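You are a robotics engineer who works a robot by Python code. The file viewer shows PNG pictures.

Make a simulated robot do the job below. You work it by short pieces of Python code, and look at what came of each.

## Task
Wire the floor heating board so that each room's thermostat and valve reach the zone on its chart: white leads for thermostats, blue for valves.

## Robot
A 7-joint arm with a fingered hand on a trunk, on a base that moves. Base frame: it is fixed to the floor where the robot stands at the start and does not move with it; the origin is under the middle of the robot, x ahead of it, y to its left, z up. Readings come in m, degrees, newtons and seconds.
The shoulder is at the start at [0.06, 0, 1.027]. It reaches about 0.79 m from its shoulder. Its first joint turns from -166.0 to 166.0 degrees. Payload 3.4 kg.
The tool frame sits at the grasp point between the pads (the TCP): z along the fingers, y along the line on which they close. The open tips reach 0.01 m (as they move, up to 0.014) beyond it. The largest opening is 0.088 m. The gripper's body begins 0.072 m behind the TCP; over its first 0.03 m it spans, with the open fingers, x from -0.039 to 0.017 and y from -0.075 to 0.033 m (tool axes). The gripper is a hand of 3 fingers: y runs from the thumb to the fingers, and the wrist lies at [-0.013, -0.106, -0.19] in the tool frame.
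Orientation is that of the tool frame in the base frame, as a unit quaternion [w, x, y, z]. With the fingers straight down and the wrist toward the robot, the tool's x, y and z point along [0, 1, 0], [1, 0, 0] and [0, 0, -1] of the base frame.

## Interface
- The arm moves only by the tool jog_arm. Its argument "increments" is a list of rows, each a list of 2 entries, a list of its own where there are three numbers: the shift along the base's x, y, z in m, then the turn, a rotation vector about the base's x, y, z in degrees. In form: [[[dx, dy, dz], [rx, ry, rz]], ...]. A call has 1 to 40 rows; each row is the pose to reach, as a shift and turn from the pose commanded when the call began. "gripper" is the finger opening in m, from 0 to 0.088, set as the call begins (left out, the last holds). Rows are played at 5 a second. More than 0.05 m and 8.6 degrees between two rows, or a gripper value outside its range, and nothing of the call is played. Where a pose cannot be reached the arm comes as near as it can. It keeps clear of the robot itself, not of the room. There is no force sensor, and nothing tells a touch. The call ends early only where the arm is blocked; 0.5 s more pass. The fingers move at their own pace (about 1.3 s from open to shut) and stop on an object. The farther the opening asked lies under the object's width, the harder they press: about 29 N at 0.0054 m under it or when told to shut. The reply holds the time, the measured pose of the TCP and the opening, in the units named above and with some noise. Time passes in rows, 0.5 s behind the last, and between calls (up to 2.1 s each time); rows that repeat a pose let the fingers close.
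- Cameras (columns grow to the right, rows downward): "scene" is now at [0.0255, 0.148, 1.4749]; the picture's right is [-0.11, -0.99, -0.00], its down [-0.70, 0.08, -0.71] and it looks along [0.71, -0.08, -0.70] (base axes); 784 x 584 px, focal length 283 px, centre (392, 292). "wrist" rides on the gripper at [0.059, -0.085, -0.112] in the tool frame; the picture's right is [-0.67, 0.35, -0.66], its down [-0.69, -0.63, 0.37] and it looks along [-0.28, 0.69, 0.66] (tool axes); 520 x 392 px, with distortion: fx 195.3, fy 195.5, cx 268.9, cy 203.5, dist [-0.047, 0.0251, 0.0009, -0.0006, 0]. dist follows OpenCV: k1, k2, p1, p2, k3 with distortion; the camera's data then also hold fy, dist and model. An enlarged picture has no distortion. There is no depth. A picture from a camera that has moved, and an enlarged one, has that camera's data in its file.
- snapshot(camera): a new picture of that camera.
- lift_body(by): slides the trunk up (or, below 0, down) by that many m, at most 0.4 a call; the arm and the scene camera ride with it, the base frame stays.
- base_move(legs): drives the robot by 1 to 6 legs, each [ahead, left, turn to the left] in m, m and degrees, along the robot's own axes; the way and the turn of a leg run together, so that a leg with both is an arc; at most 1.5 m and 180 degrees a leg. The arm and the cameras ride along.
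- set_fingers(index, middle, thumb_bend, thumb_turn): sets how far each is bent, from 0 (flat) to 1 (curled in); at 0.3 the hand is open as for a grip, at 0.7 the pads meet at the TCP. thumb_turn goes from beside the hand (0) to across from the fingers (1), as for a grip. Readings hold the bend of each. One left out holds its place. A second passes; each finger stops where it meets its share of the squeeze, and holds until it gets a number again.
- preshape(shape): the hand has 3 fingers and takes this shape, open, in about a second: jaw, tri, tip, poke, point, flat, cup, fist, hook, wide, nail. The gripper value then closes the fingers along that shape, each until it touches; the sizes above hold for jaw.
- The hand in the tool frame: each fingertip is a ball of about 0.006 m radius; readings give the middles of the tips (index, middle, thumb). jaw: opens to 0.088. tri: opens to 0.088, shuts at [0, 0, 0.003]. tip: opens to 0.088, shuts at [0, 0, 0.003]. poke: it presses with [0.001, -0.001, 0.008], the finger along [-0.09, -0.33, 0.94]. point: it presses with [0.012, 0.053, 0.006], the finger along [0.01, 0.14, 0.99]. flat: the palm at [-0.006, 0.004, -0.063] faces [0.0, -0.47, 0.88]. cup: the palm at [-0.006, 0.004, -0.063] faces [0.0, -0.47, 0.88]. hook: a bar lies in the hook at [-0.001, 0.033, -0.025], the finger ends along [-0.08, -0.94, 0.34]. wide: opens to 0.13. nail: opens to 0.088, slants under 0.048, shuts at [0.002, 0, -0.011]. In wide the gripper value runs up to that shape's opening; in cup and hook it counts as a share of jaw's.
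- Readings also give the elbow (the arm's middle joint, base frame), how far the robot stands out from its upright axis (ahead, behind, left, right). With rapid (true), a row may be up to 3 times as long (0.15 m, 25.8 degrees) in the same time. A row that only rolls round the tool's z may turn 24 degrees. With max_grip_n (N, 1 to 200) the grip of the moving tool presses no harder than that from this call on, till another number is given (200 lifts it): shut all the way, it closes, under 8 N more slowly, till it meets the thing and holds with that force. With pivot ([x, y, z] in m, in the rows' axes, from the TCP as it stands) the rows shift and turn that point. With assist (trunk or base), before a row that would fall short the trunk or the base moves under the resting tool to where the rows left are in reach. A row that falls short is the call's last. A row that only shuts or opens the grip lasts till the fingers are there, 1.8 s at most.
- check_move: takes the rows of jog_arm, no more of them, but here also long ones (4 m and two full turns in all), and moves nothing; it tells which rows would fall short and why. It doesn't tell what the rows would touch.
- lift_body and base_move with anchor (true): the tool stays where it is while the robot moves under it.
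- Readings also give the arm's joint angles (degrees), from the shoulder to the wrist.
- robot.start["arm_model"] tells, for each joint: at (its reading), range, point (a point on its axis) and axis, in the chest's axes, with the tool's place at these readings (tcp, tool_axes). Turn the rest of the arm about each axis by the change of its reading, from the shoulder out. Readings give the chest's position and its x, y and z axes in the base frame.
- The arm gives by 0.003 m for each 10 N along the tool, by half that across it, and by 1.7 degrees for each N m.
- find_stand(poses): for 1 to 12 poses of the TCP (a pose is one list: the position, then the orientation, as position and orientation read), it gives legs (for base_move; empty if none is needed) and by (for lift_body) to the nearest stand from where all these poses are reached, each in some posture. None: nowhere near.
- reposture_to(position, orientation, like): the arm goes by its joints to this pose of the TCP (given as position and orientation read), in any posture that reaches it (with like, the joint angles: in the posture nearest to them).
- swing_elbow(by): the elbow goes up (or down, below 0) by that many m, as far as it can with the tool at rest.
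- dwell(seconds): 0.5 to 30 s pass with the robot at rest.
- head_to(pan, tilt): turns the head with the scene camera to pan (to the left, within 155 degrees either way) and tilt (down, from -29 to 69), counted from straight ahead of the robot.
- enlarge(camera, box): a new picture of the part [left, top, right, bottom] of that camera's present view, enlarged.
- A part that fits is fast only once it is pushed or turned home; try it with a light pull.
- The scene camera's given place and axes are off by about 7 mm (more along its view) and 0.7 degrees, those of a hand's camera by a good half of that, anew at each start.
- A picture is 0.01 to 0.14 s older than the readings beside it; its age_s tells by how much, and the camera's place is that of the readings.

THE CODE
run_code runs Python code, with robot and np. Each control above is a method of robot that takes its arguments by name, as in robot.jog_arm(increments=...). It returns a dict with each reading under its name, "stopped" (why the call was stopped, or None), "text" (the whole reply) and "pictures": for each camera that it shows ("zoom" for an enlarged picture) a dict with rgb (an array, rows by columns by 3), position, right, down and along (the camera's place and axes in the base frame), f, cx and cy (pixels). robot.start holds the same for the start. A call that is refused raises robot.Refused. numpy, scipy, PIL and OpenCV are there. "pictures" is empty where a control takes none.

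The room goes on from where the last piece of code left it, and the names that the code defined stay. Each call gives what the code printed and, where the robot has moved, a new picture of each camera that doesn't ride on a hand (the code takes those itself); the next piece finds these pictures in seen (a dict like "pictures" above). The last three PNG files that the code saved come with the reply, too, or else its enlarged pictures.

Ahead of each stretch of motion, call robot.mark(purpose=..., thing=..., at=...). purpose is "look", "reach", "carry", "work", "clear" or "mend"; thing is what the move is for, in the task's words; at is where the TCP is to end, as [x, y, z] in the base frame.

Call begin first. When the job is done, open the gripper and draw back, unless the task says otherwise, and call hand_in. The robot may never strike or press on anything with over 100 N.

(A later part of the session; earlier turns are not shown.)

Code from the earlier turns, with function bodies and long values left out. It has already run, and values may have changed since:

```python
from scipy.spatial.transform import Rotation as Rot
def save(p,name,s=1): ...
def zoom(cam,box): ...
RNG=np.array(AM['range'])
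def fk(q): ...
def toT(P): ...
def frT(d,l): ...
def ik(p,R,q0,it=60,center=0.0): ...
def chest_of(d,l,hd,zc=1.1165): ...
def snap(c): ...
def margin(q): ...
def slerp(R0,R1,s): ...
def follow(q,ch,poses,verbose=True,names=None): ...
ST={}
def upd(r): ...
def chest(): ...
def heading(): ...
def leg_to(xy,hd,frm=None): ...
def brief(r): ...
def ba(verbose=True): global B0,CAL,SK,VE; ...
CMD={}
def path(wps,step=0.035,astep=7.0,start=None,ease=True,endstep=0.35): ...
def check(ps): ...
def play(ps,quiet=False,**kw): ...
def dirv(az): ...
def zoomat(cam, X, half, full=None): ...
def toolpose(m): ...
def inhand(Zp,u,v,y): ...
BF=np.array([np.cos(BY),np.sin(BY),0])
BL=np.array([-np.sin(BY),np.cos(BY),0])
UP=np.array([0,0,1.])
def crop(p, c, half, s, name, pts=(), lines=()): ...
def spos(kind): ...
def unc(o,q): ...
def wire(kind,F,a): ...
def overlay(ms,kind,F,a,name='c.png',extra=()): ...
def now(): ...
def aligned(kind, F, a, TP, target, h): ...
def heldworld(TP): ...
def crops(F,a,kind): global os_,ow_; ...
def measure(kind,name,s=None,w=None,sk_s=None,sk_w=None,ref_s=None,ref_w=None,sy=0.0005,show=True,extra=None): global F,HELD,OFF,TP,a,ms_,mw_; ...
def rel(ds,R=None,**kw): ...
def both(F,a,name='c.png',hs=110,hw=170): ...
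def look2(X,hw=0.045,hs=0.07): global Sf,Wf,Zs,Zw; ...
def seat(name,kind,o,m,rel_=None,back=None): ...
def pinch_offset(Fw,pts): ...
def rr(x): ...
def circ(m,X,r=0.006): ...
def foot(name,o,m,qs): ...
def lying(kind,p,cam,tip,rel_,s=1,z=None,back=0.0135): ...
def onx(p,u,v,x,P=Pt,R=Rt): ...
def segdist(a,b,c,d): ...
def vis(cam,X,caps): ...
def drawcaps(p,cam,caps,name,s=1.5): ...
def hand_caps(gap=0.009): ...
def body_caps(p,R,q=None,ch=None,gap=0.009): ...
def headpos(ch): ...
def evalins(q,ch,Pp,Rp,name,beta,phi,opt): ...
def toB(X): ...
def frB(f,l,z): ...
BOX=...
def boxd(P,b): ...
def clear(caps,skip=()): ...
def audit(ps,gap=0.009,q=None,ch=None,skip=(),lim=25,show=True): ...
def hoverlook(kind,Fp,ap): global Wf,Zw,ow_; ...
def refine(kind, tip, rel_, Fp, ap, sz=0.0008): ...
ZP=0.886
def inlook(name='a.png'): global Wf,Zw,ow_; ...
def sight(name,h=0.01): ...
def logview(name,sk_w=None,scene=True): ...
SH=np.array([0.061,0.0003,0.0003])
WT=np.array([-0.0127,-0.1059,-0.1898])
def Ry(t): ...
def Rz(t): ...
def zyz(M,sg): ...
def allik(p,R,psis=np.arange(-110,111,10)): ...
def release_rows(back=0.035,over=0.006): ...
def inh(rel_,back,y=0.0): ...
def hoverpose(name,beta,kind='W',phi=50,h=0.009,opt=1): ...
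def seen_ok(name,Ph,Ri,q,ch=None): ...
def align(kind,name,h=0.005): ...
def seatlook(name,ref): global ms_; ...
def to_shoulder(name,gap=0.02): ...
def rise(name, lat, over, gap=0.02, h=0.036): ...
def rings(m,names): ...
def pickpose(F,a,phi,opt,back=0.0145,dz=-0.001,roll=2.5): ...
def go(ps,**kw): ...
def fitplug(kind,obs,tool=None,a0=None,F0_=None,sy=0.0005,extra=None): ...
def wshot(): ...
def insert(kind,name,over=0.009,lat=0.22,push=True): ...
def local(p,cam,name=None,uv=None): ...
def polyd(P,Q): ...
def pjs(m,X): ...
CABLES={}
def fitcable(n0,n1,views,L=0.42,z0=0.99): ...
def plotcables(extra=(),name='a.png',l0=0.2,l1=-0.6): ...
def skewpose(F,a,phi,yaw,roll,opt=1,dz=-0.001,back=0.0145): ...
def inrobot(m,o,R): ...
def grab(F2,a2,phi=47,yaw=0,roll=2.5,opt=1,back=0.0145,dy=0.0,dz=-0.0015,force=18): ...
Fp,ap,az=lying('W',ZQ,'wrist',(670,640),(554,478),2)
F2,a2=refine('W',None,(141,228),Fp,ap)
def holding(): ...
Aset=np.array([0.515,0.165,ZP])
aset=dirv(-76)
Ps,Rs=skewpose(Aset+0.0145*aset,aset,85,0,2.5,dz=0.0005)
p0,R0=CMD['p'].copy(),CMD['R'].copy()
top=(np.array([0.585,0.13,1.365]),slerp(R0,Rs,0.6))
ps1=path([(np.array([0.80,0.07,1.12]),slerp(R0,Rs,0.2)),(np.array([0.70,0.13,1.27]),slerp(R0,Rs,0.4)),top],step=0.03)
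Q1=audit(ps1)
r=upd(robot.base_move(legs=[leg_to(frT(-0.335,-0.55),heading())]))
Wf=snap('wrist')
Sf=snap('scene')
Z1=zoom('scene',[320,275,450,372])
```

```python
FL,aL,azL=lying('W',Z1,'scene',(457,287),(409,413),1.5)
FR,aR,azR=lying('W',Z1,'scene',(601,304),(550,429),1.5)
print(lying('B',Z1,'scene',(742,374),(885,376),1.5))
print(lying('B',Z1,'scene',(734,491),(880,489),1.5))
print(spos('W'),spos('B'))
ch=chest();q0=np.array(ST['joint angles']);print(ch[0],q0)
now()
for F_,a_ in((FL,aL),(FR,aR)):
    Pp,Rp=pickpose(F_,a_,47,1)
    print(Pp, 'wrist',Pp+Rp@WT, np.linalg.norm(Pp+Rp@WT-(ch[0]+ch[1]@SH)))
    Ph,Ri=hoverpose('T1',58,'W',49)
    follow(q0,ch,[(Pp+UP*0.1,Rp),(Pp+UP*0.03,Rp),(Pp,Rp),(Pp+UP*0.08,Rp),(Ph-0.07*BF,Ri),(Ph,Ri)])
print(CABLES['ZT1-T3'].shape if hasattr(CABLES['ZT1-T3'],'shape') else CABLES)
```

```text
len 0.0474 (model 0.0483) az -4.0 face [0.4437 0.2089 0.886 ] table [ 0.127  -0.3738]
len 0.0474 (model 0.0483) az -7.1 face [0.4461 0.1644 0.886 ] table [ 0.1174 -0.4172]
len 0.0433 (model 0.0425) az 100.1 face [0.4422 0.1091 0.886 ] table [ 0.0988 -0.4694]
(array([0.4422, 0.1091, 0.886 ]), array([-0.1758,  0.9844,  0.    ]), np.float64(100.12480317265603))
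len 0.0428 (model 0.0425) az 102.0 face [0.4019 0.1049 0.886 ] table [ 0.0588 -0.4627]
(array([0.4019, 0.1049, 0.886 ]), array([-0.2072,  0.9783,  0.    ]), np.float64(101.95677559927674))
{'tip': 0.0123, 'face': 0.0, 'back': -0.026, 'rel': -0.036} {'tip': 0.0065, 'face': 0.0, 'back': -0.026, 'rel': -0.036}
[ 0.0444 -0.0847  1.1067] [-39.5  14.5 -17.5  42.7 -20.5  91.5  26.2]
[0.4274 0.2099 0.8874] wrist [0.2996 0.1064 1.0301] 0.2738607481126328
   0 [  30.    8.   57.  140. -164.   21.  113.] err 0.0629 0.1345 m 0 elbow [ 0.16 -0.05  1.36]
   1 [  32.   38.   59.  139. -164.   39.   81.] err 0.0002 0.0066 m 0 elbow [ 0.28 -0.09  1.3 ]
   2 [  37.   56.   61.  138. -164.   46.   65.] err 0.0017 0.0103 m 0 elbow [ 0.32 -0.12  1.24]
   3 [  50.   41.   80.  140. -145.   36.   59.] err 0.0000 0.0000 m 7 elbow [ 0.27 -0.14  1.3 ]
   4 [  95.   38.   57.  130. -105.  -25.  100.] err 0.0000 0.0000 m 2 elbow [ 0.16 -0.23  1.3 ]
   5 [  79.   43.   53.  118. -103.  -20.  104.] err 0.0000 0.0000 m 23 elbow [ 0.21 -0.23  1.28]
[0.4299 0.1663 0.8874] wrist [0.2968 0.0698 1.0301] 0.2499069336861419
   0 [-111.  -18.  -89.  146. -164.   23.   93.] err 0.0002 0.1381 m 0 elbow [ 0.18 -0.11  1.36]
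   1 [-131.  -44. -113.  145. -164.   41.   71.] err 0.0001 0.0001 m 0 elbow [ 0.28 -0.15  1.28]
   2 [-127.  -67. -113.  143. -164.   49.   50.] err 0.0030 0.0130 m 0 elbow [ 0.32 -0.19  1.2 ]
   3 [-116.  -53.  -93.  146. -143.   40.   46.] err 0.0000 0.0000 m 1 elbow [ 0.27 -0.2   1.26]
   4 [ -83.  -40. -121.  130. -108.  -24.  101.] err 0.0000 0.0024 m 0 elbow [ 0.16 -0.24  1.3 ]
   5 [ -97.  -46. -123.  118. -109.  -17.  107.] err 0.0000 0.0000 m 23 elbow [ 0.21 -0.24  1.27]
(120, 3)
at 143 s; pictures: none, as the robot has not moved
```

```python
def best(P,R,ch,n=4):
    o,Cc=ch;s=allik(Cc.T@(P-o),Cc.T@R)
    s=[(margin(q).min(),psi,q) for psi,q in s];s.sort(key=lambda x:-x[0]);return s[:n]
for d,l,hd in((-0.336,-0.55,15.5),(-0.40,-0.55,15.5),(-0.45,-0.55,15.5),(-0.336,-0.62,15.5),(-0.40,-0.62,15.5)):
    c=chest_of(d,l,hd,1.1067)
    print('stand',d,l)
    for nm,F_,a_ in(('L',FL,aL),('R',FR,aR)):
        Pp,Rp=pickpose(F_,a_,47,1)
        print('  ',nm,[(round(m),psi,np.round(q).astype(int).tolist()) for m,psi,q in best(Pp,Rp,c,3)])
    Ph,Ri=hoverpose('T1',58,'W',49)
    print('   T1',[(round(m),psi,np.round(q).astype(int).tolist()) for m,psi,q in best(Ph,Ri,c,3)])
    Ph,Ri=hoverpose('ZT3',65,'W',49)
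    print('   ZT3',[(round(m),psi,np.round(q).astype(int).tolist()) for m,psi,q in best(Ph,Ri,c,3)])
```

```text
stand -0.336 -0.55
   L [(9, np.int64(-100), [-108, 103, -76, 138, -18, -66, 52]), (9, np.int64(-90), [-105, 93, -74, 138, -20, -63, 43]), (9, np.int64(-80), [-103, 84, -72, 138, -21, -60, 34])]
   R [(4, np.int64(-110), [-109, 111, -74, 143, -14, -72, 58]), (4, np.int64(-100), [-106, 102, -73, 143, -16, -69, 49]), (4, np.int64(-90), [-103, 92, -72, 143, -17, -67, 40])]
   T1 [(29, np.int64(-50), [-25, 56, -66, 118, 124, 82, -63]), (29, np.int64(-50), [-25, 56, -66, 118, -56, -82, 117]), (29, np.int64(-40), [-20, 48, -59, 118, 118, 76, -67])]
   ZT3 [(49, np.int64(-10), [33, 65, -11, 51, 77, 63, -42]), (49, np.int64(0), [38, 65, 0, 51, 67, 59, -40]), (49, np.int64(10), [43, 65, 11, 51, 57, 56, -38])]
stand -0.4 -0.55
   L [(23, np.int64(-90), [-92, 95, -77, 124, -23, -64, 44]), (23, np.int64(-80), [-89, 85, -74, 124, -25, -60, 35]), (23, np.int64(-70), [-86, 77, -70, 124, -26, -57, 27])]
   R [(17, np.int64(-90), [-90, 94, -76, 130, -21, -67, 41]), (17, np.int64(-80), [-87, 85, -73, 130, -23, -64, 32]), (17, np.int64(-70), [-84, 76, -70, 130, -25, -60, 24])]
   T1 [(44, np.int64(-40), [-15, 53, -54, 103, 119, 69, -59]), (44, np.int64(-40), [-15, 53, -54, 103, -61, -69, 121]), (44, np.int64(-30), [-8, 46, -43, 103, 113, 63, -62])]
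   ZT3 []
stand -0.45 -0.55
   L [(34, np.int64(-70), [-77, 78, -70, 113, -30, -55, 29]), (34, np.int64(-60), [-73, 70, -64, 113, -32, -51, 21]), (34, np.int64(-50), [-69, 62, -58, 113, -32, -47, 12])]
   R [(29, np.int64(-80), [-78, 86, -75, 118, -27, -62, 34]), (29, np.int64(-70), [-75, 77, -70, 118, -29, -58, 26]), (29, np.int64(-60), [-72, 69, -65, 118, -30, -55, 18])]
   T1 [(57, np.int64(-20), [4, 48, -27, 90, 105, 52, -58]), (57, np.int64(-10), [14, 45, -14, 90, 99, 46, -59]), (57, np.int64(0), [25, 44, 0, 90, 92, 40, -60])]
   ZT3 []
stand -0.336 -0.62
   L [(18, np.int64(-90), [-112, 94, -76, 129, -25, -51, 54]), (18, np.int64(-80), [-109, 85, -73, 129, -25, -48, 44]), (18, np.int64(-70), [-106, 76, -70, 129, -23, -44, 33])]
   R [(11, np.int64(-100), [-115, 103, -76, 136, -23, -57, 60]), (11, np.int64(-90), [-112, 93, -74, 136, -23, -54, 51]), (11, np.int64(-80), [-110, 84, -72, 136, -22, -51, 41])]
   T1 [(21, np.int64(-80), [-48, 82, -82, 126, -35, -93, 137]), (21, np.int64(-70), [-47, 73, -78, 126, 140, 88, -49]), (21, np.int64(-70), [-47, 73, -78, 126, -40, -88, 131])]
   ZT3 [(64, np.int64(0), [31, 54, 0, 71, 75, 51, -49]), (63, np.int64(10), [39, 55, 12, 71, 65, 46, -46]), (62, np.int64(20), [46, 56, 24, 71, 53, 42, -42])]
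stand -0.4 -0.62
   L [(30, np.int64(-80), [-95, 86, -75, 117, -28, -49, 44]), (30, np.int64(-70), [-93, 78, -70, 117, -28, -45, 35]), (30, np.int64(-60), [-89, 69, -65, 117, -27, -42, 25])]
   R [(24, np.int64(-80), [-95, 86, -74, 123, -26, -52, 41]), (24, np.int64(-70), [-93, 77, -70, 123, -25, -49, 32]), (24, np.int64(-60), [-89, 68, -65, 123, -24, -45, 21])]
   T1 [(36, np.int64(-60), [-38, 66, -71, 111, -46, -76, 131]), (36, np.int64(-50), [-34, 58, -64, 111, -51, -70, 126]), (36, np.int64(-40), [-29, 50, -56, 111, 125, 64, -59])]
   ZT3 [(37, np.int64(-50), [12, 79, -51, 39, 113, 68, -30]), (37, np.int64(-40), [14, 76, -41, 39, 104, 65, -31]), (37, np.int64(-30), [17, 74, -31, 39, 95, 62, -32])]
at 143 s; pictures: none, as the robot has not moved
```

```python
for k,c in CABLES.items():
    print(k);print(np.round(toB(c[::8]),3))
print(np.round(toB(np.array([SK[k] for k in ('T1','T2','T3','T4','T5','ZT3','ZT4','ZT5')])),3))
print(RNG.T)
```

```text
ZT1-T3
[[-0.     0.     0.965]
 [-0.001  0.011  0.99 ]
 [-0.004  0.036  1.003]
 [-0.011  0.062  0.998]
 [-0.023  0.083  0.983]
 [-0.04   0.098  0.965]
 [-0.064  0.109  0.951]
 [-0.09   0.109  0.948]
 [-0.113  0.095  0.956]
 [-0.125  0.072  0.969]
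 [-0.125  0.045  0.981]
 [-0.12   0.019  0.988]
 [-0.114 -0.009  0.994]
 [-0.107 -0.037  0.994]
 [-0.099 -0.058  0.98 ]]
ZT2-T4
[[-0.    -0.046  0.965]
 [-0.011 -0.042  0.989]
 [-0.033 -0.028  1.002]
 [-0.052 -0.006  1.   ]
 [-0.068  0.017  0.994]
 [-0.086  0.038  0.987]
 [-0.111  0.054  0.98 ]
 [-0.136  0.052  0.975]
 [-0.151  0.031  0.974]
 [-0.144  0.006  0.978]
 [-0.125 -0.017  0.986]
 [-0.109 -0.04   0.996]
 [-0.097 -0.064  1.003]
 [-0.091 -0.09   1.001]
 [-0.093 -0.114  0.982]]
[[-0.095  0.053  0.923]
 [-0.095 -0.006  0.923]
 [-0.095 -0.065  0.923]
 [-0.095 -0.124  0.923]
 [-0.095 -0.183  0.923]
 [-0.    -0.092  0.929]
 [-0.    -0.138  0.929]
 [-0.    -0.184  0.929]]
[[-164.  -84. -147.    2. -164. -115. -172.]
 [ 164.  118.  147.  147.  164.  115.  172.]]
at 143 s; pictures: none, as the robot has not moved
```

```python
Pp,Rp=pickpose(FR,aR,47,1);Ph,Ri=hoverpose('T1',58,'W',49)
for d,l,hd in((-0.39,-0.55,15.5),(-0.42,-0.55,15.5),(-0.42,-0.58,15.5)):
    c=chest_of(d,l,hd,1.1067);print(d,l)
    follow(q0,c,[(Pp+UP*0.14,Rp),(Pp+UP*0.03,Rp),(Pp,Rp),(Pp+UP*0.08,Rp),(Ph-0.07*BF,Ri),(Ph,Ri)])
    print('  like best')
    qb=[q for m,psi,q in best(Pp+UP*0.03,Rp,c,40) if psi==-50 and q[5]<0 and q[1]>0][0]
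    follow(qb,c,[(Pp+UP*0.03,Rp),(Pp,Rp),(Pp+UP*0.08,Rp),(Ph-0.07*BF,Ri),(Ph,Ri)])
```

```text
-0.39 -0.55
   0 [ -7.   2.   9. 133. -37. -13. -25.] err 0.0000 0.0006 m 14 elbow [ 0.09 -0.06  1.37]
   1 [-12.  23.   5. 133. -14. -33. -51.] err 0.0000 0.0000 m 13 elbow [ 0.17 -0.02  1.33]
   2 [-12.  30.   4. 132. -12. -38. -53.] err 0.0000 0.0000 m 14 elbow [ 0.19 -0.01  1.31]
   3 [-10.  13.   7. 134. -18. -24. -45.] err 0.0000 0.0000 m 13 elbow [ 0.13 -0.04  1.35]
   4 [ 40.  28.   5. 120. -85. -46. 101.] err 0.0000 0.0000 m 12 elbow [ 0.19 -0.14  1.32]
   5 [ 34.  36.   7. 106. -85. -40. 109.] err 0.0000 0.0000 m 34 elbow [ 0.22 -0.14  1.3 ]
  like best
   0 [-81.  54. -67. 133. -32. -52.   9.] err 0.0000 0.0000 m 14 elbow [0.06 0.14 1.25]
   1 [-78.  59. -62. 132. -25. -54.   6.] err 0.0000 0.0000 m 14 elbow [0.07 0.15 1.23]
   2 [-87.  43. -76. 134. -43. -45.  11.] err 0.0000 0.0000 m 13 elbow [0.05 0.1  1.29]
   3 [-10.  41. -51. 120. -68. -71. 108.] err 0.0000 0.0000 m 12 elbow [ 0.23 -0.03  1.29]
   4 [ -9.  46. -45. 106. -66. -64. 116.] err 0.0000 0.0000 m 34 elbow [ 0.25 -0.02  1.27]
-0.42 -0.55
   0 [-43.   9. -29. 126. -52. -16.  -7.] err 0.0000 0.0037 m 21 elbow [ 0.07 -0.04  1.36]
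   1 [-45.  31. -31. 127. -28. -36. -23.] err 0.0000 0.0000 m 20 elbow [0.12 0.04 1.31]
   2 [-44.  38. -30. 125. -24. -40. -25.] err 0.0000 0.0000 m 21 elbow [0.13 0.06 1.29]
   3 [-45.  20. -32. 127. -36. -27. -20.] err 0.0000 0.0000 m 20 elbow [0.1  0.   1.34]
   4 [  8.  35. -28. 113. -75. -57. 108.] err 0.0000 0.0000 m 19 elbow [ 0.2  -0.09  1.3 ]
   5 [  7.  42. -24.  98. -75. -52. 117.] err 0.0000 0.0000 m 41 elbow [ 0.22 -0.08  1.28]
  like best
   0 [-75.  56. -65. 127. -34. -51.  11.] err 0.0000 0.0000 m 20 elbow [0.05 0.13 1.24]
   1 [-73.  60. -61. 125. -28. -53.   8.] err 0.0000 0.0000 m 21 elbow [0.06 0.14 1.22]
   2 [-79.  45. -72. 127. -46. -45.  14.] err 0.0000 0.0000 m 20 elbow [0.04 0.1  1.28]
   3 [ -9.  43. -48. 113. -67. -69. 112.] err 0.0000 0.0000 m 19 elbow [ 0.21 -0.03  1.28]
   4 [ -8.  49. -43.  98. -67. -62. 121.] err 0.0000 0.0000 m 41 elbow [ 0.23 -0.03  1.26]
-0.42 -0.58
   0 [-58.  12. -40. 124. -48. -15.  -6.] err 0.0000 0.0007 m 23 elbow [ 0.08 -0.05  1.36]
   1 [-59.  36. -42. 124. -26. -35. -15.] err 0.0000 0.0000 m 22 elbow [0.1  0.04 1.3 ]
   2 [-58.  43. -40. 123. -22. -40. -16.] err 0.0000 0.0000 m 23 elbow [0.11 0.06 1.28]
   3 [-60.  25. -43. 125. -34. -27. -13.] err 0.0000 0.0000 m 22 elbow [0.09 0.   1.33]
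   4 [ -1.  34. -33. 117. -70. -57. 107.] err 0.0000 0.0000 m 20 elbow [ 0.2  -0.09  1.31]
   5 [ -1.  42. -29. 102. -70. -52. 116.] err 0.0000 0.0000 m 37 elbow [ 0.22 -0.08  1.28]
  like best
   0 [-79.  56. -65. 124. -33. -46.  13.] err 0.0000 0.0000 m 23 elbow [0.04 0.11 1.24]
   1 [-77.  61. -61. 123. -27. -48.  11.] err 0.0000 0.0000 m 23 elbow [0.05 0.12 1.22]
   2 [-83.  45. -70. 125. -44. -40.  16.] err 0.0000 0.0000 m 22 elbow [0.04 0.08 1.28]
   3 [-14.  40. -48. 117. -65. -65. 111.] err 0.0000 0.0000 m 20 elbow [ 0.21 -0.05  1.29]
   4 [-12.  47. -43. 102. -65. -59. 119.] err 0.0000 0.0000 m 37 elbow [ 0.23 -0.04  1.27]
at 143 s; pictures: none, as the robot has not moved
```

```python
Pp,Rp=pickpose(FR,aR,47,1)
robot.mark(purpose='mend',thing='white lead that slipped onto the table',at=(Pp+UP*0.03).tolist())
r=upd(robot.base_move(legs=[leg_to(frT(-0.41,-0.55),15.5)]));brief(r);now()
ps=path([(Pp+UP*0.15,slerp(CMD['R'],Rp,0.85)),(Pp+UP*0.03,Rp)],step=0.045,astep=8)
Q=audit(ps);print(check(ps))
Z1=zoomat('scene',FR,0.12);save(Z1,'a.png',1.5)
```

```text
t 144.9 stop None pos [0.39, 0.1497, 1.3643] gap 0.0 q [-39.5, 14.5, -17.5, 42.7, -20.5, 91.5, 26.2] chest [-0.0287, -0.1057, 1.1072] hd 15.5
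rows 13 end q [-67.  42. -54. 128. -32. -44.  -5.] err 0.0026 margin 18 max dq 43 min|q6| 4 {}
every row is in reach
fingertips at the last pose, as now bent (base frame): [[0.424, 0.156, 0.916], [0.401, 0.165, 0.958], [0.432, 0.17, 0.922]]
at 145 s; pictures: scene, a.png
```

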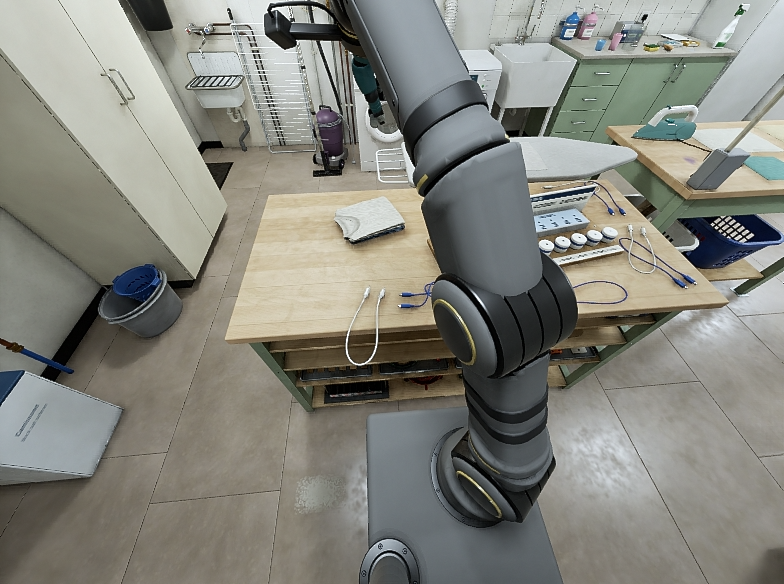

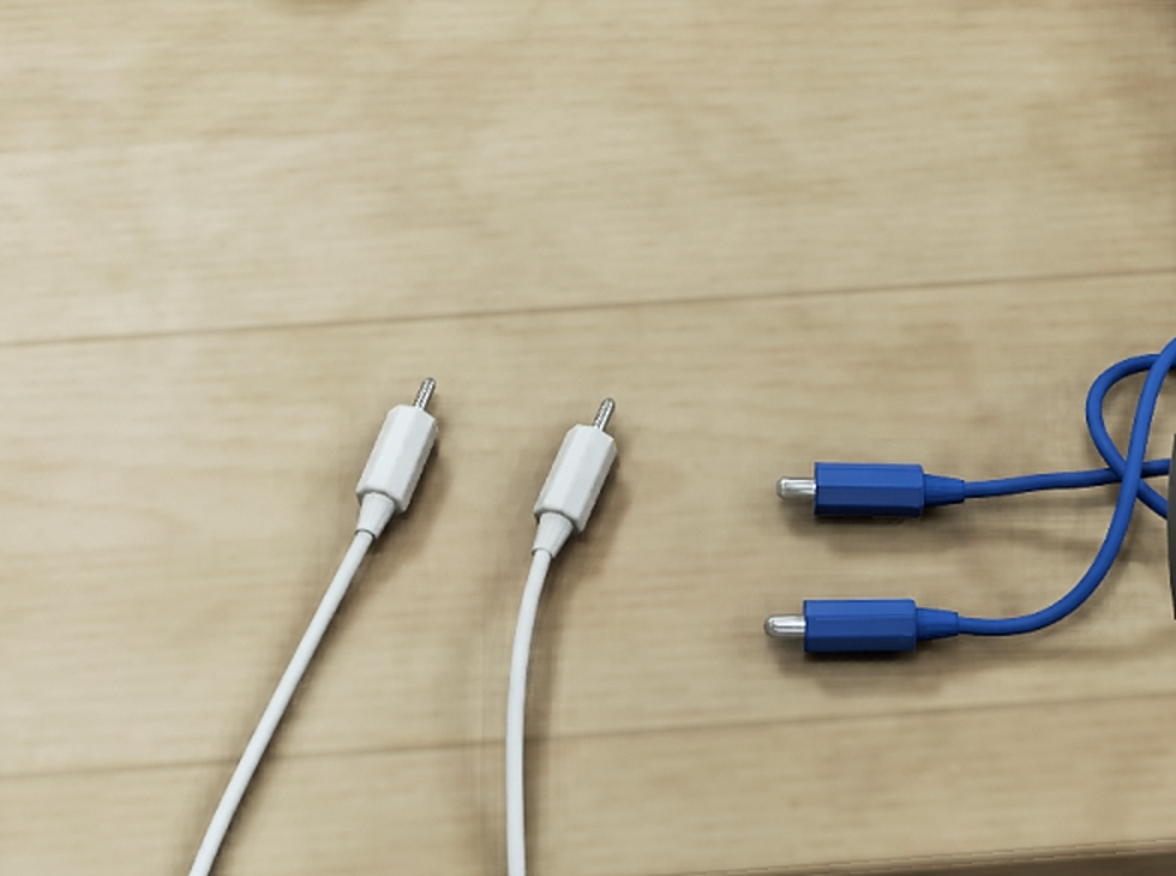

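```python
FR,aR,azR=lying('W',Z1,'scene',(608,405),(542,552),1.5)
Pp,Rp=pickpose(FR,aR,47,1);ch=chest();q0=np.array(ST['joint angles'])
def quat(R): x,y,z,w=Rot.from_matrix(R).as_quat();return [float(w),float(x),float(y),float(z)]
def jointway(P,R,like,ch=None,q=None,gap=0.02):
    ch=ch or chest();q=np.array(ST['joint angles']) if q is None else q;o,Cc=ch
    q1,e=ik(Cc.T@(P-o),Cc.T@R,np.array(like,float),it=60);print('goal q',np.round(q1),'err %.4f'%e)
    for s in np.linspace(0,1,7):
        qq=q+(q1-q)*s;p,Rr,_,_=fk(qq);p=Cc@p+o;Rr=Cc@Rr;c=clear(body_caps(p,Rr,qq,ch,gap));k=min(c,key=lambda k:c[k][0]);print('  ',np.round(p,3),k,c[k])
    return q1
q1=jointway(Pp+UP*0.10,Rp,[-35,18,-25,127,-35,-24,-25])
```

```text
len 0.0471 (model 0.0483) az -7.6 face [0.4462 0.1646 0.886 ] table [ 0.1175 -0.4171]
goal q [-38.  14. -23. 129. -34. -22. -24.] err 0.0000
   [0.388 0.15  1.365] table (373.5, 'upper')
   [0.445 0.163 1.312] table (373.5, 'upper')
   [0.485 0.172 1.249] sign (317.9, 'tip')
   [0.505 0.176 1.18 ] sign (262.3, 'tip')
   [0.503 0.177 1.11 ] table (220.7, 'tip')
   [0.478 0.174 1.043] table (154.7, 'tip')
   [0.43  0.167 0.987] table (98.8, 'tip')
at 145 s; pictures: none, as the robot has not moved
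```

```python
r=upd(robot.reposture_to(position=(Pp+UP*0.10).tolist(),orientation=quat(Rp),like=[float(x) for x in q1]));brief(r);now()
ps=path([(Pp+UP*0.03,Rp)],step=0.02);audit(ps);go(ps,gripper=0.024)
print(ST['fingertips'])
hoverlook('W',FR,aR)
```

```text
t 147.5 stop None pos [0.4306, 0.1661, 0.9866] gap 0.0 q [-39.8, 14.0, -25.3, 129.2, -34.4, -22.1, -23.9] chest [-0.0283, -0.1057, 1.1072] hd 15.5
rows 5 end q [-41.  29. -26. 128. -24. -35. -29.] err 0.0000 margin 18 max dq 4 min|q6| 24 {}
t 149.8 rows 5 stop None pos [0.4301 0.1668 0.9175] err mm [0.1 0.1 0.1] deg 0.1 gap 0.0234 q [-40.1, 28.8, -25.5, 128.2, -24.4, -34.7, -29.3]
[[0.0003, 0.0186, 0.0024], [-0.0068, -0.0026, -0.0399], [-0.0002, -0.0184, 0.0028]]
at 150 s; pictures: scene, a.png
```

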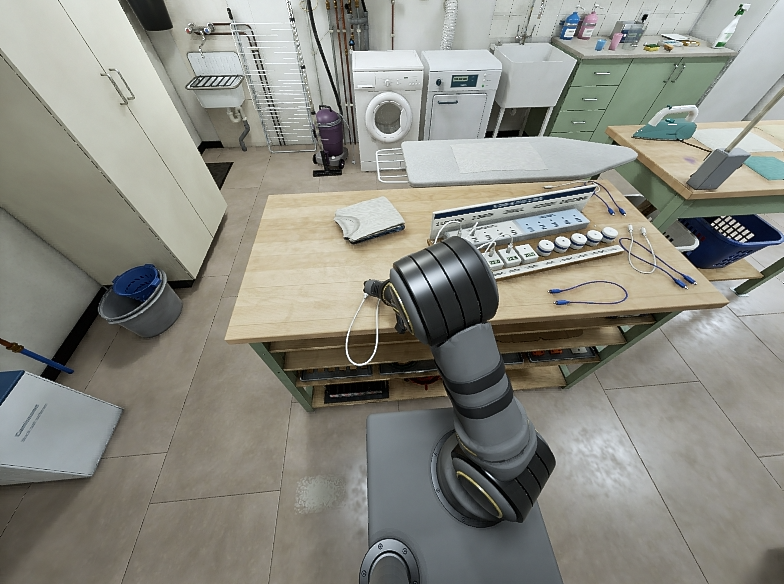

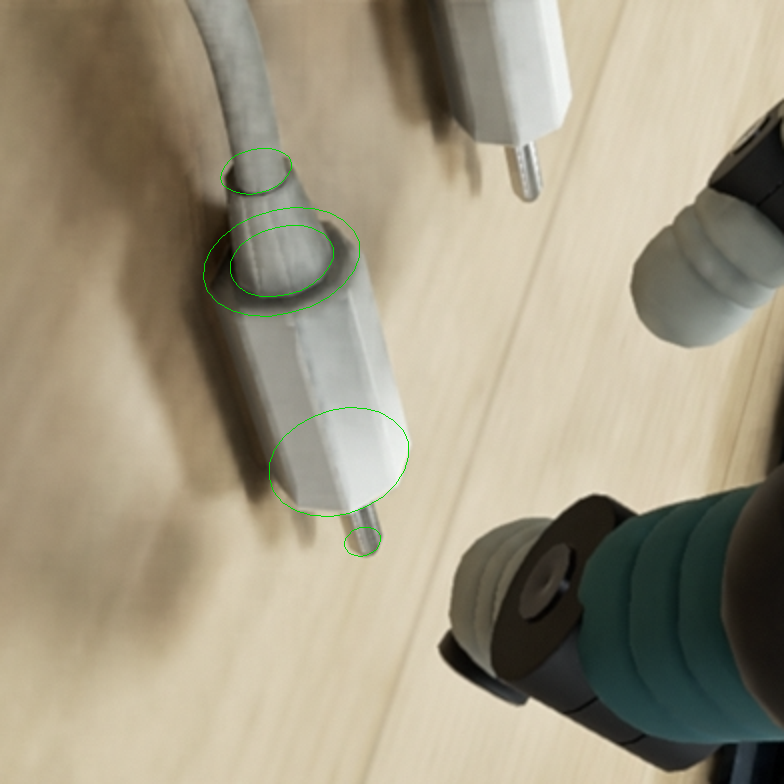

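```python
F2,a2=refine('W',(366,539),(258,174),FR,aR)
robot.mark(purpose='reach',thing='white lead, plug for the HALL thermostat',at=pickpose(F2,a2,47,1)[0].tolist())
grab(F2,a2,dz=-0.002,force=20);print(holding())
```

```text
shift mm [0.2843 0.3191 0.0943] daz 0.6 res [ 0.1  0.2 -0.1 -0.2  0.2  0.3  0.1  0.4]
t 151.1 rows 4 stop None pos [0.4295 0.1664 0.8886] err mm [-0.8 -0.4  2.1] deg 0.3 gap 0.024 q [-39.5, 34.9, -24.6, 127.4, -21.7, -40.0, -30.5]
t 152.8 rows 3 stop None pos [0.429  0.1676 0.8887] err mm [-1.3  0.8  2.2] deg 0.5 gap 0.004 q [-39.4, 35.1, -24.6, 127.3, -21.7, -40.4, -30.6]
[[0.0003, 0.0084, 0.0036], [-0.0072, -0.0031, -0.0442], [-0.002, -0.0107, 0.0019]]
tips apart 0.0191 [0.0003 0.0084 0.0036] [-0.002  -0.0107  0.0019]
True
at 153 s; pictures: scene, a.png
```

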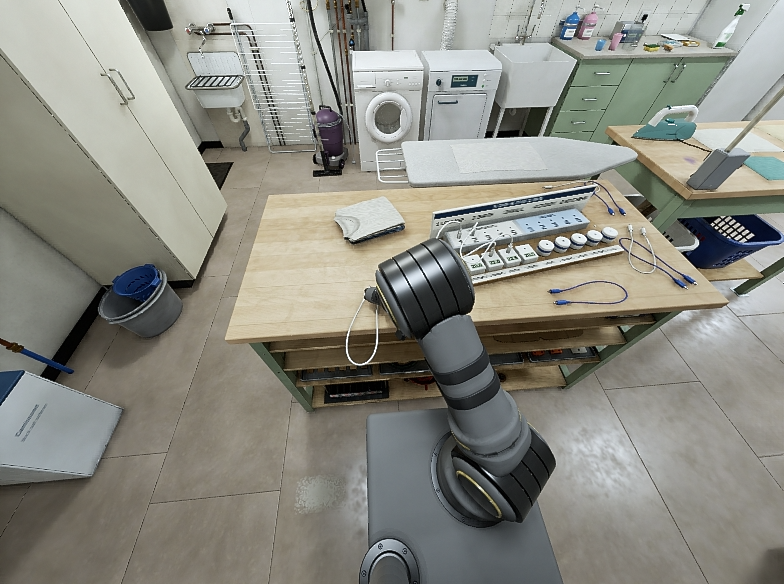

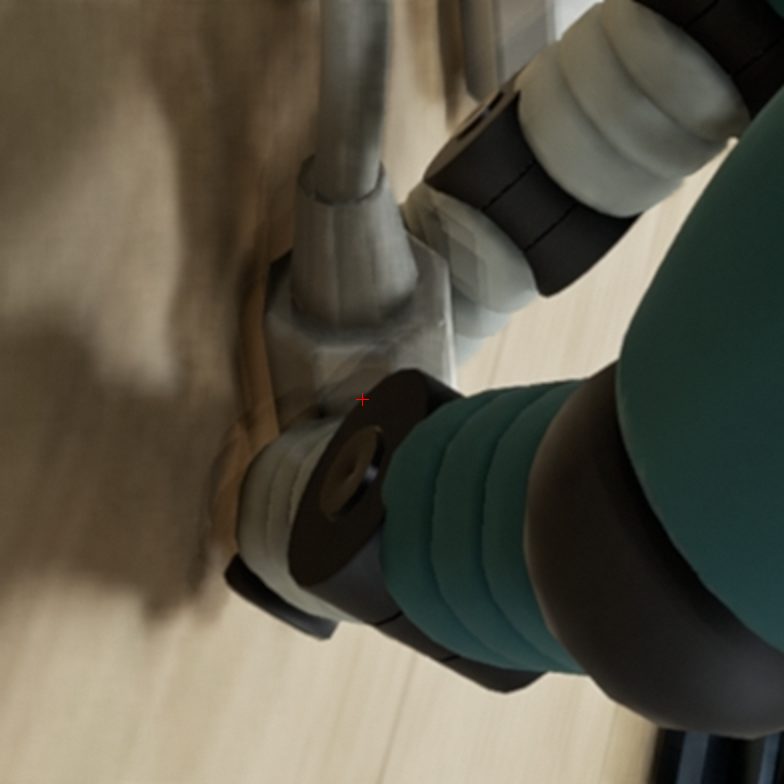

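```python
inh((341,172),(358,298))
p0,R0=CMD['p'].copy(),CMD['R'].copy()
for beta in(45,58,70):
    Ph,Ri=hoverpose('T1',beta,'W',49)
    wps=[(p0+UP*0.02,R0),(p0+UP*0.065+[0.02,-0.04,0],slerp(R0,Ri,0.35)),(Ph-0.06*BF+UP*0.002,Ri),(Ph,Ri)]
    ps=path(wps,step=0.03,astep=8);Q=audit(ps);seen_ok('T1',Ph,Ri,Q[-1])
print(check(ps))
```

```text
len 0.0113 phi 47.5 off -0.0007 behind back 0.0103
rows 20 end q [ 13.  34. -12. 110. -61. -37. 105.] err 0.0000 margin 15 max dq 9 min|q6| 35 {'table': (14.6, 'tip', 0)}
vis [(np.float64(12.9), 'finger'), (np.float64(6.6), 'finger'), (np.float64(13.1), 'finger')]
rows 20 end q [ 14.  40. -16. 100. -78. -49. 114.] err 0.0000 margin 19 max dq 9 min|q6| 32 {'table': (13.6, 'tip', 0)}
vis [(np.float64(13.8), 'tip'), (np.float64(7.0), 'tip'), (np.float64(13.6), 'finger')]
rows 19 end q [ 14.  47. -20.  89. -88. -60. 118.] err 0.0000 margin 19 max dq 12 min|q6| 30 {'table': (13.8, 'tip', 0)}
vis [(np.float64(14.2), 'tip'), (np.float64(7.5), 'tip'), (np.float64(14.1), 'finger')]
every row is in reach
fingertips at the last pose, as now bent (base frame): [[0.57, -0.028, 0.961], [0.562, -0.07, 0.987], [0.552, -0.033, 0.961]]
at 153 s; pictures: scene
```

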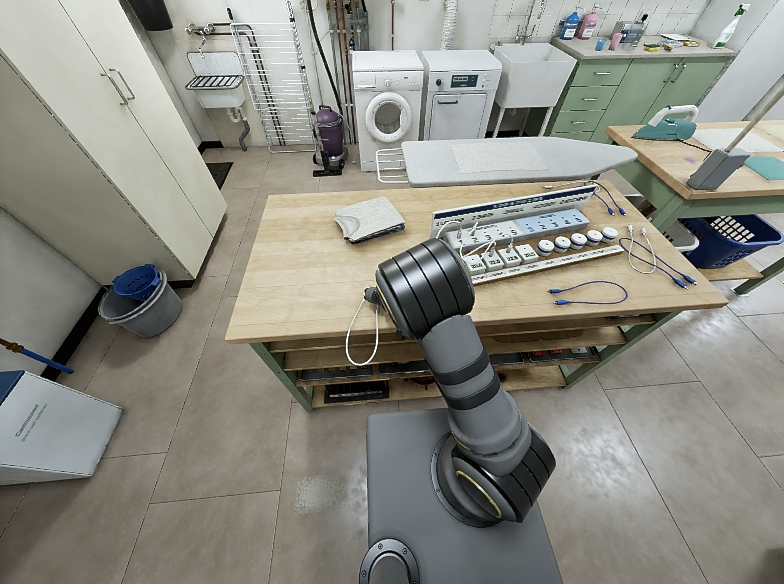

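```python
Ph,Ri=hoverpose('T1',52,'W',48)
robot.mark(purpose='carry',thing='white lead to the HALL thermostat',at=Ph.tolist())
wps=[(p0+UP*0.02,R0),(p0+UP*0.065+[0.02,-0.04,0],slerp(R0,Ri,0.35)),(Ph-0.065*BF+UP*0.002,Ri)]
ps=path(wps,step=0.03,astep=8);Q=audit(ps);go(ps);print(holding())
Sf=snap('scene');save(zoomat('scene',SK['T1']+UP*0.03-0.05*BF+0.08*BL,0.3,Sf),'c.png',1.5);save(snap('wrist'),'b.png',2)
```

```text
rows 18 end q [ 16.  29. -17. 119. -72. -47. 103.] err 0.0000 margin 18 max dq 9 min|q6| 33 {'table': (13.9, 'tip', 0)}
t 157.2 rows 18 stop None pos [ 0.5018 -0.0601  0.9672] err mm [-1.5  0.3  2.1] deg 0.4 gap 0.0038 q [16.2, 27.8, -16.5, 119.3, -72.3, -46.4, 103.7]
tips apart 0.0196 [0.0009 0.0098 0.0038] [-0.0015 -0.0098  0.0029]
True
at 157 s; pictures: scene, c.png, b.png
```

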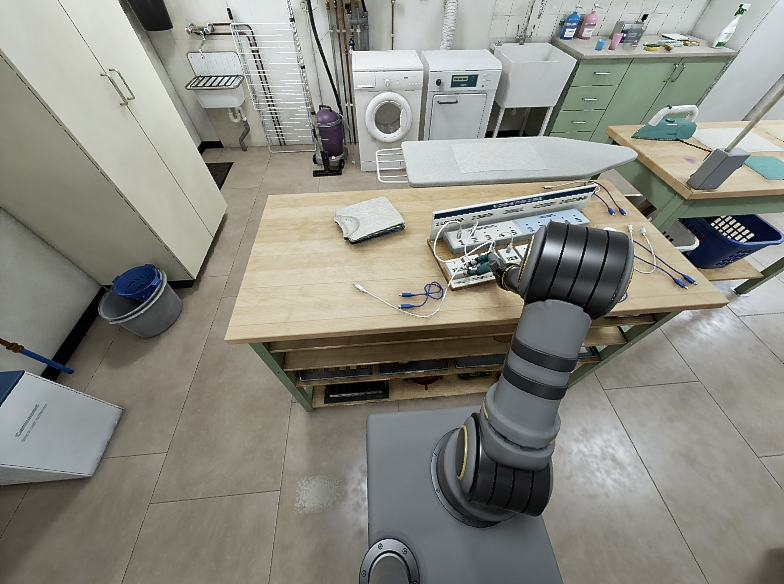

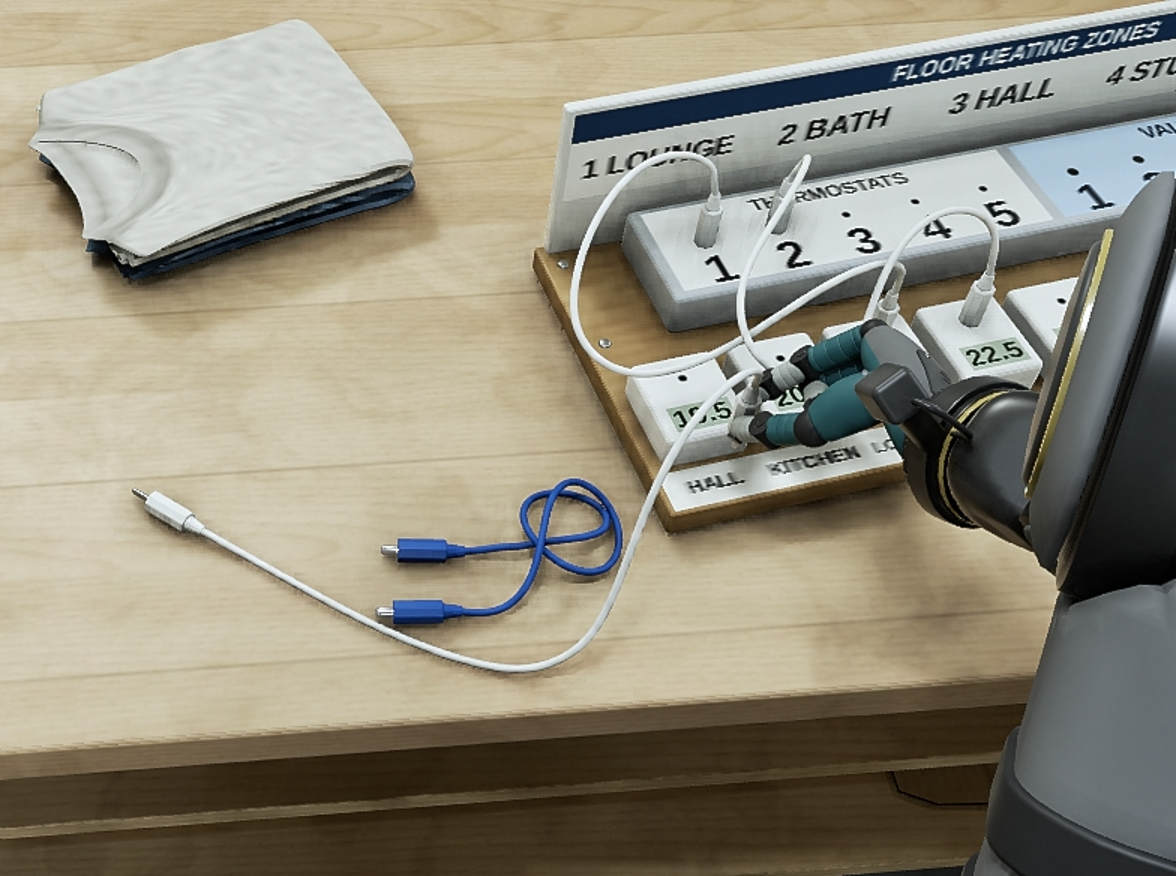

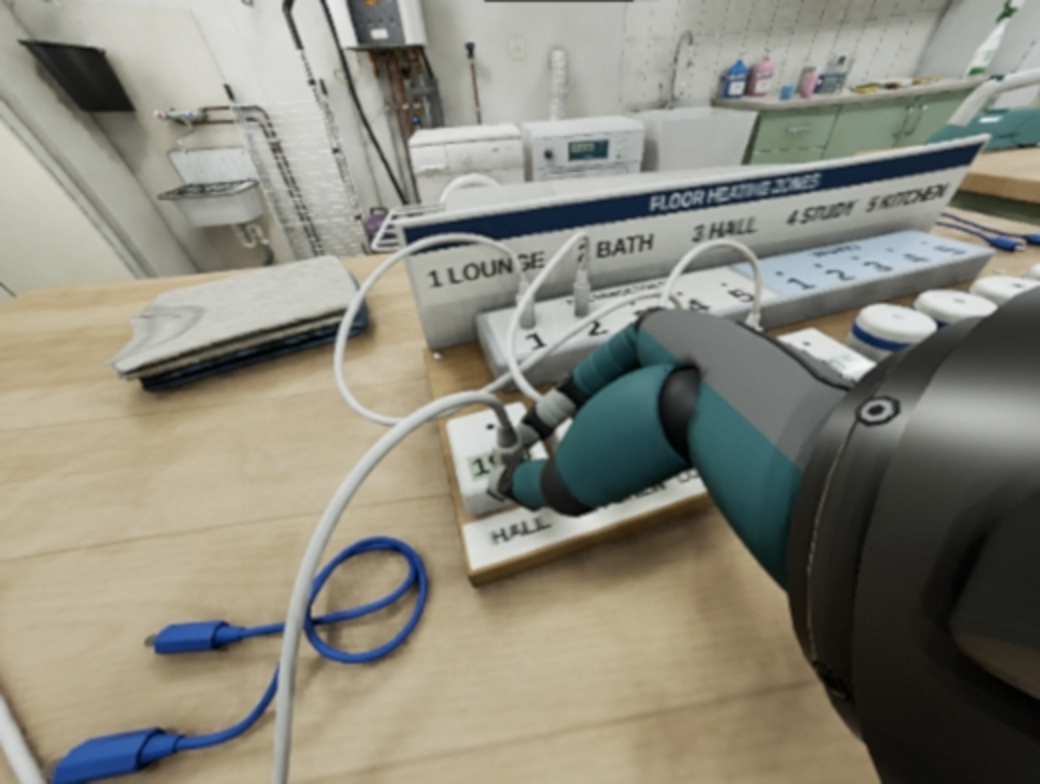

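```python
ps=path([(Ph,Ri)],step=0.018);go(ps);print(holding());sight('T1')
```

```text
t 158.9 rows 6 stop None pos [ 0.5613 -0.0319  0.9625] err mm [-0.4 -0.2 -0.6] deg 0.2 gap 0.0038 q [12.1, 36.2, -15.3, 105.7, -71.7, -42.2, 111.0]
tips apart 0.0196 [0.0009 0.0098 0.0038] [-0.0015 -0.0098  0.0029]
True
at 159 s; pictures: scene, a.png, b.png, c.png
```

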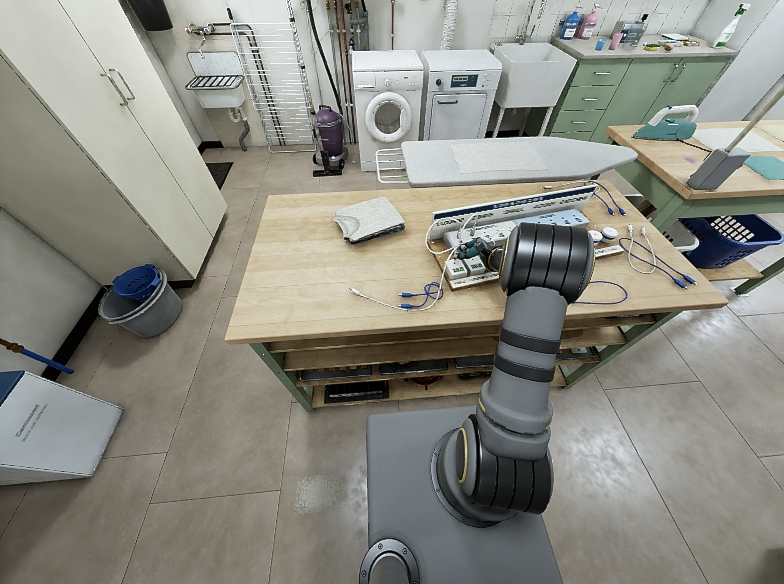

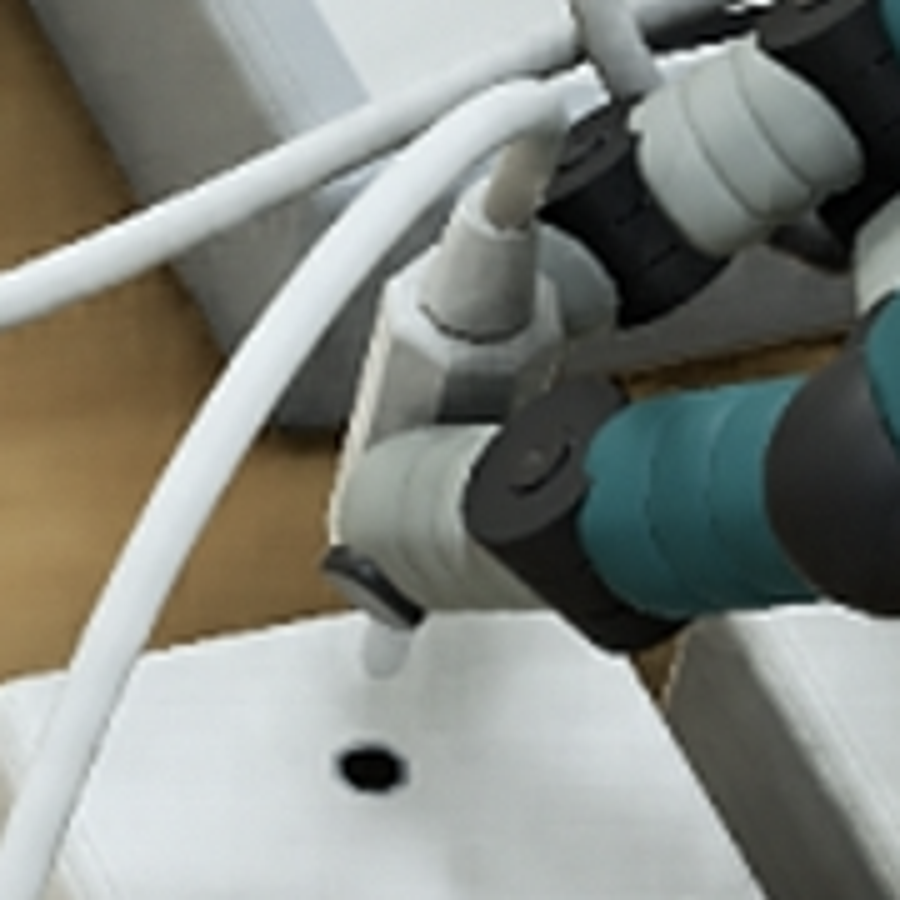

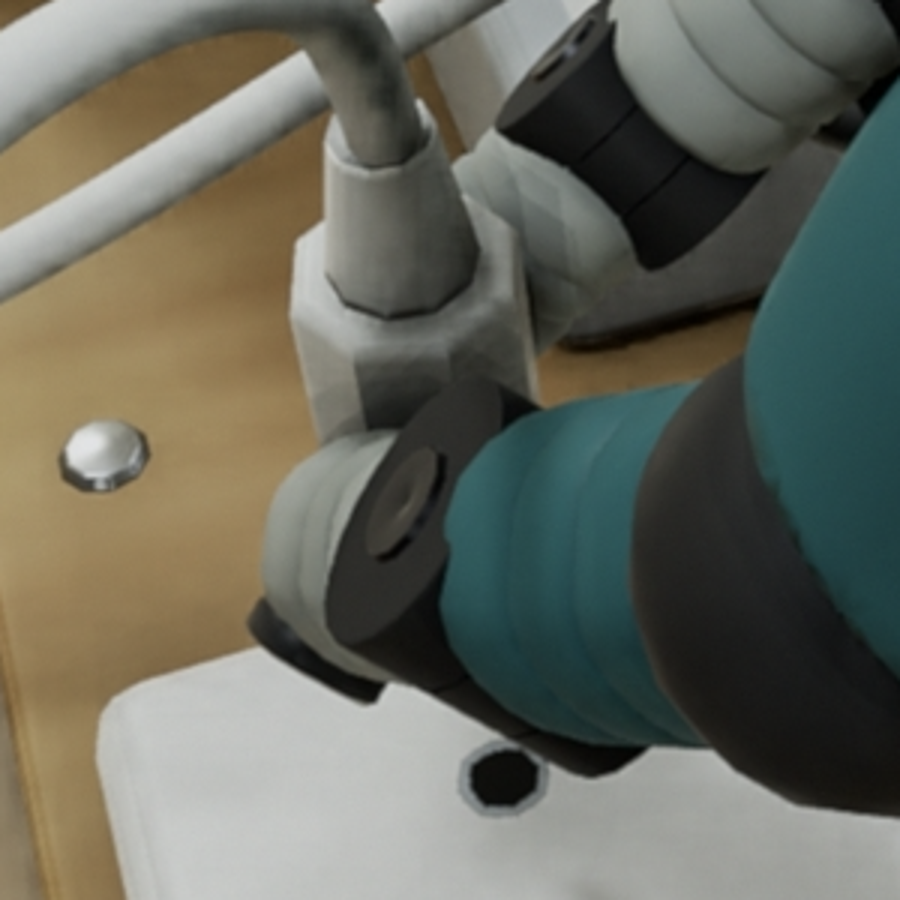

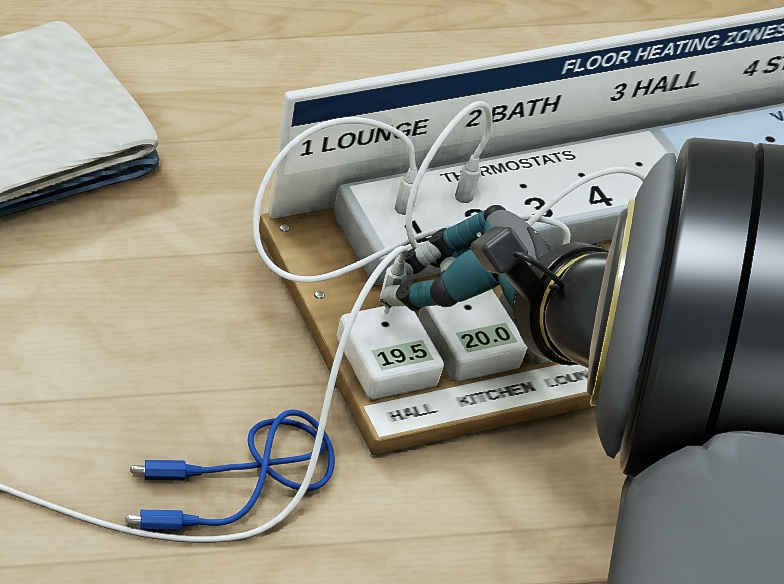

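```python
measure('W','T1',s=dict(tip=(386,656),rel=(503,203),back=(474,308)),w=dict(rel=(380,133),back=(405,270)),sk_w=(504,779),sk_s=(372,768),sy=0.0012)
```

```text
scene socket shift mm [ 0.186  -0.0752]
wrist socket shift mm [ 0.249  -0.3217]
res [-0.1  0.4 -0.2  1.1  0.8 -0.8 -0.1  0.8 -0.2 -1.3  0.4  0.3  0.4] sd mm [0.54 0.14 0.52]
axis in tool [-0.7386  0.0595  0.6715] phi 47.8 pinch behind face 0.0146 outward 0.0010
pin end - socket mm [1.7026 0.8537 8.3476] axis [ 0.0591 -0.006  -0.9982]
at 159 s; pictures: c.png
```

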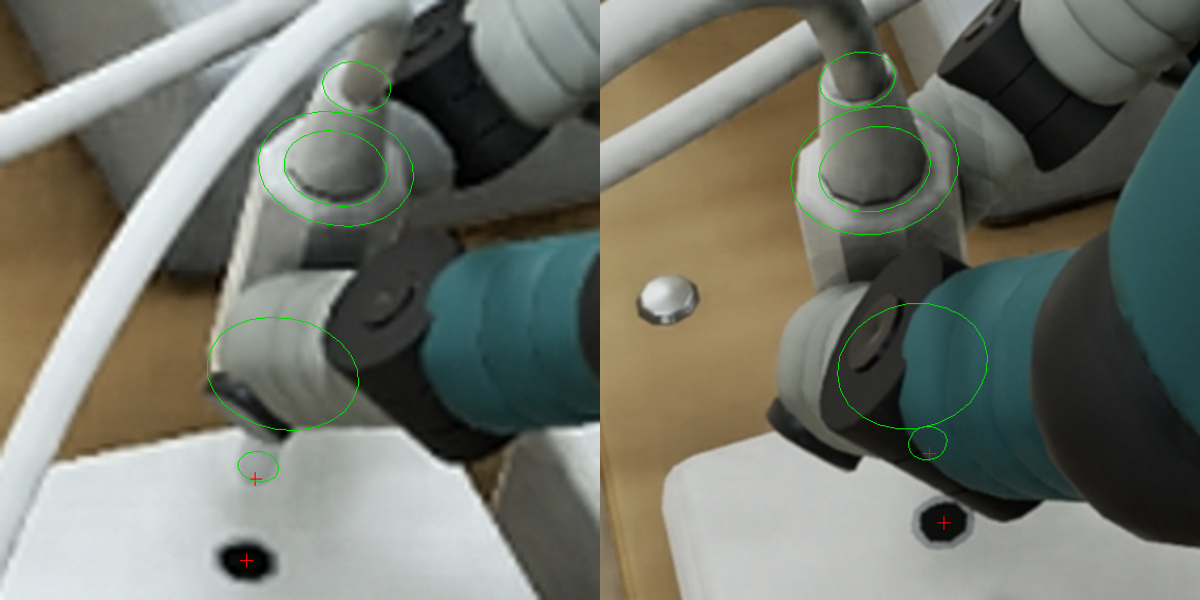

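```python
align('W','T1',0.004)
```

```text
t 160.3 rows 2 stop None pos [ 0.5613 -0.0328  0.9588] err mm [-0.5 -0.1 -0.1] deg 0.4 gap 0.0038 q [12.0, 36.9, -15.7, 103.7, -77.2, -41.2, 117.7]
at 161 s; pictures: scene, a.png, b.png
```

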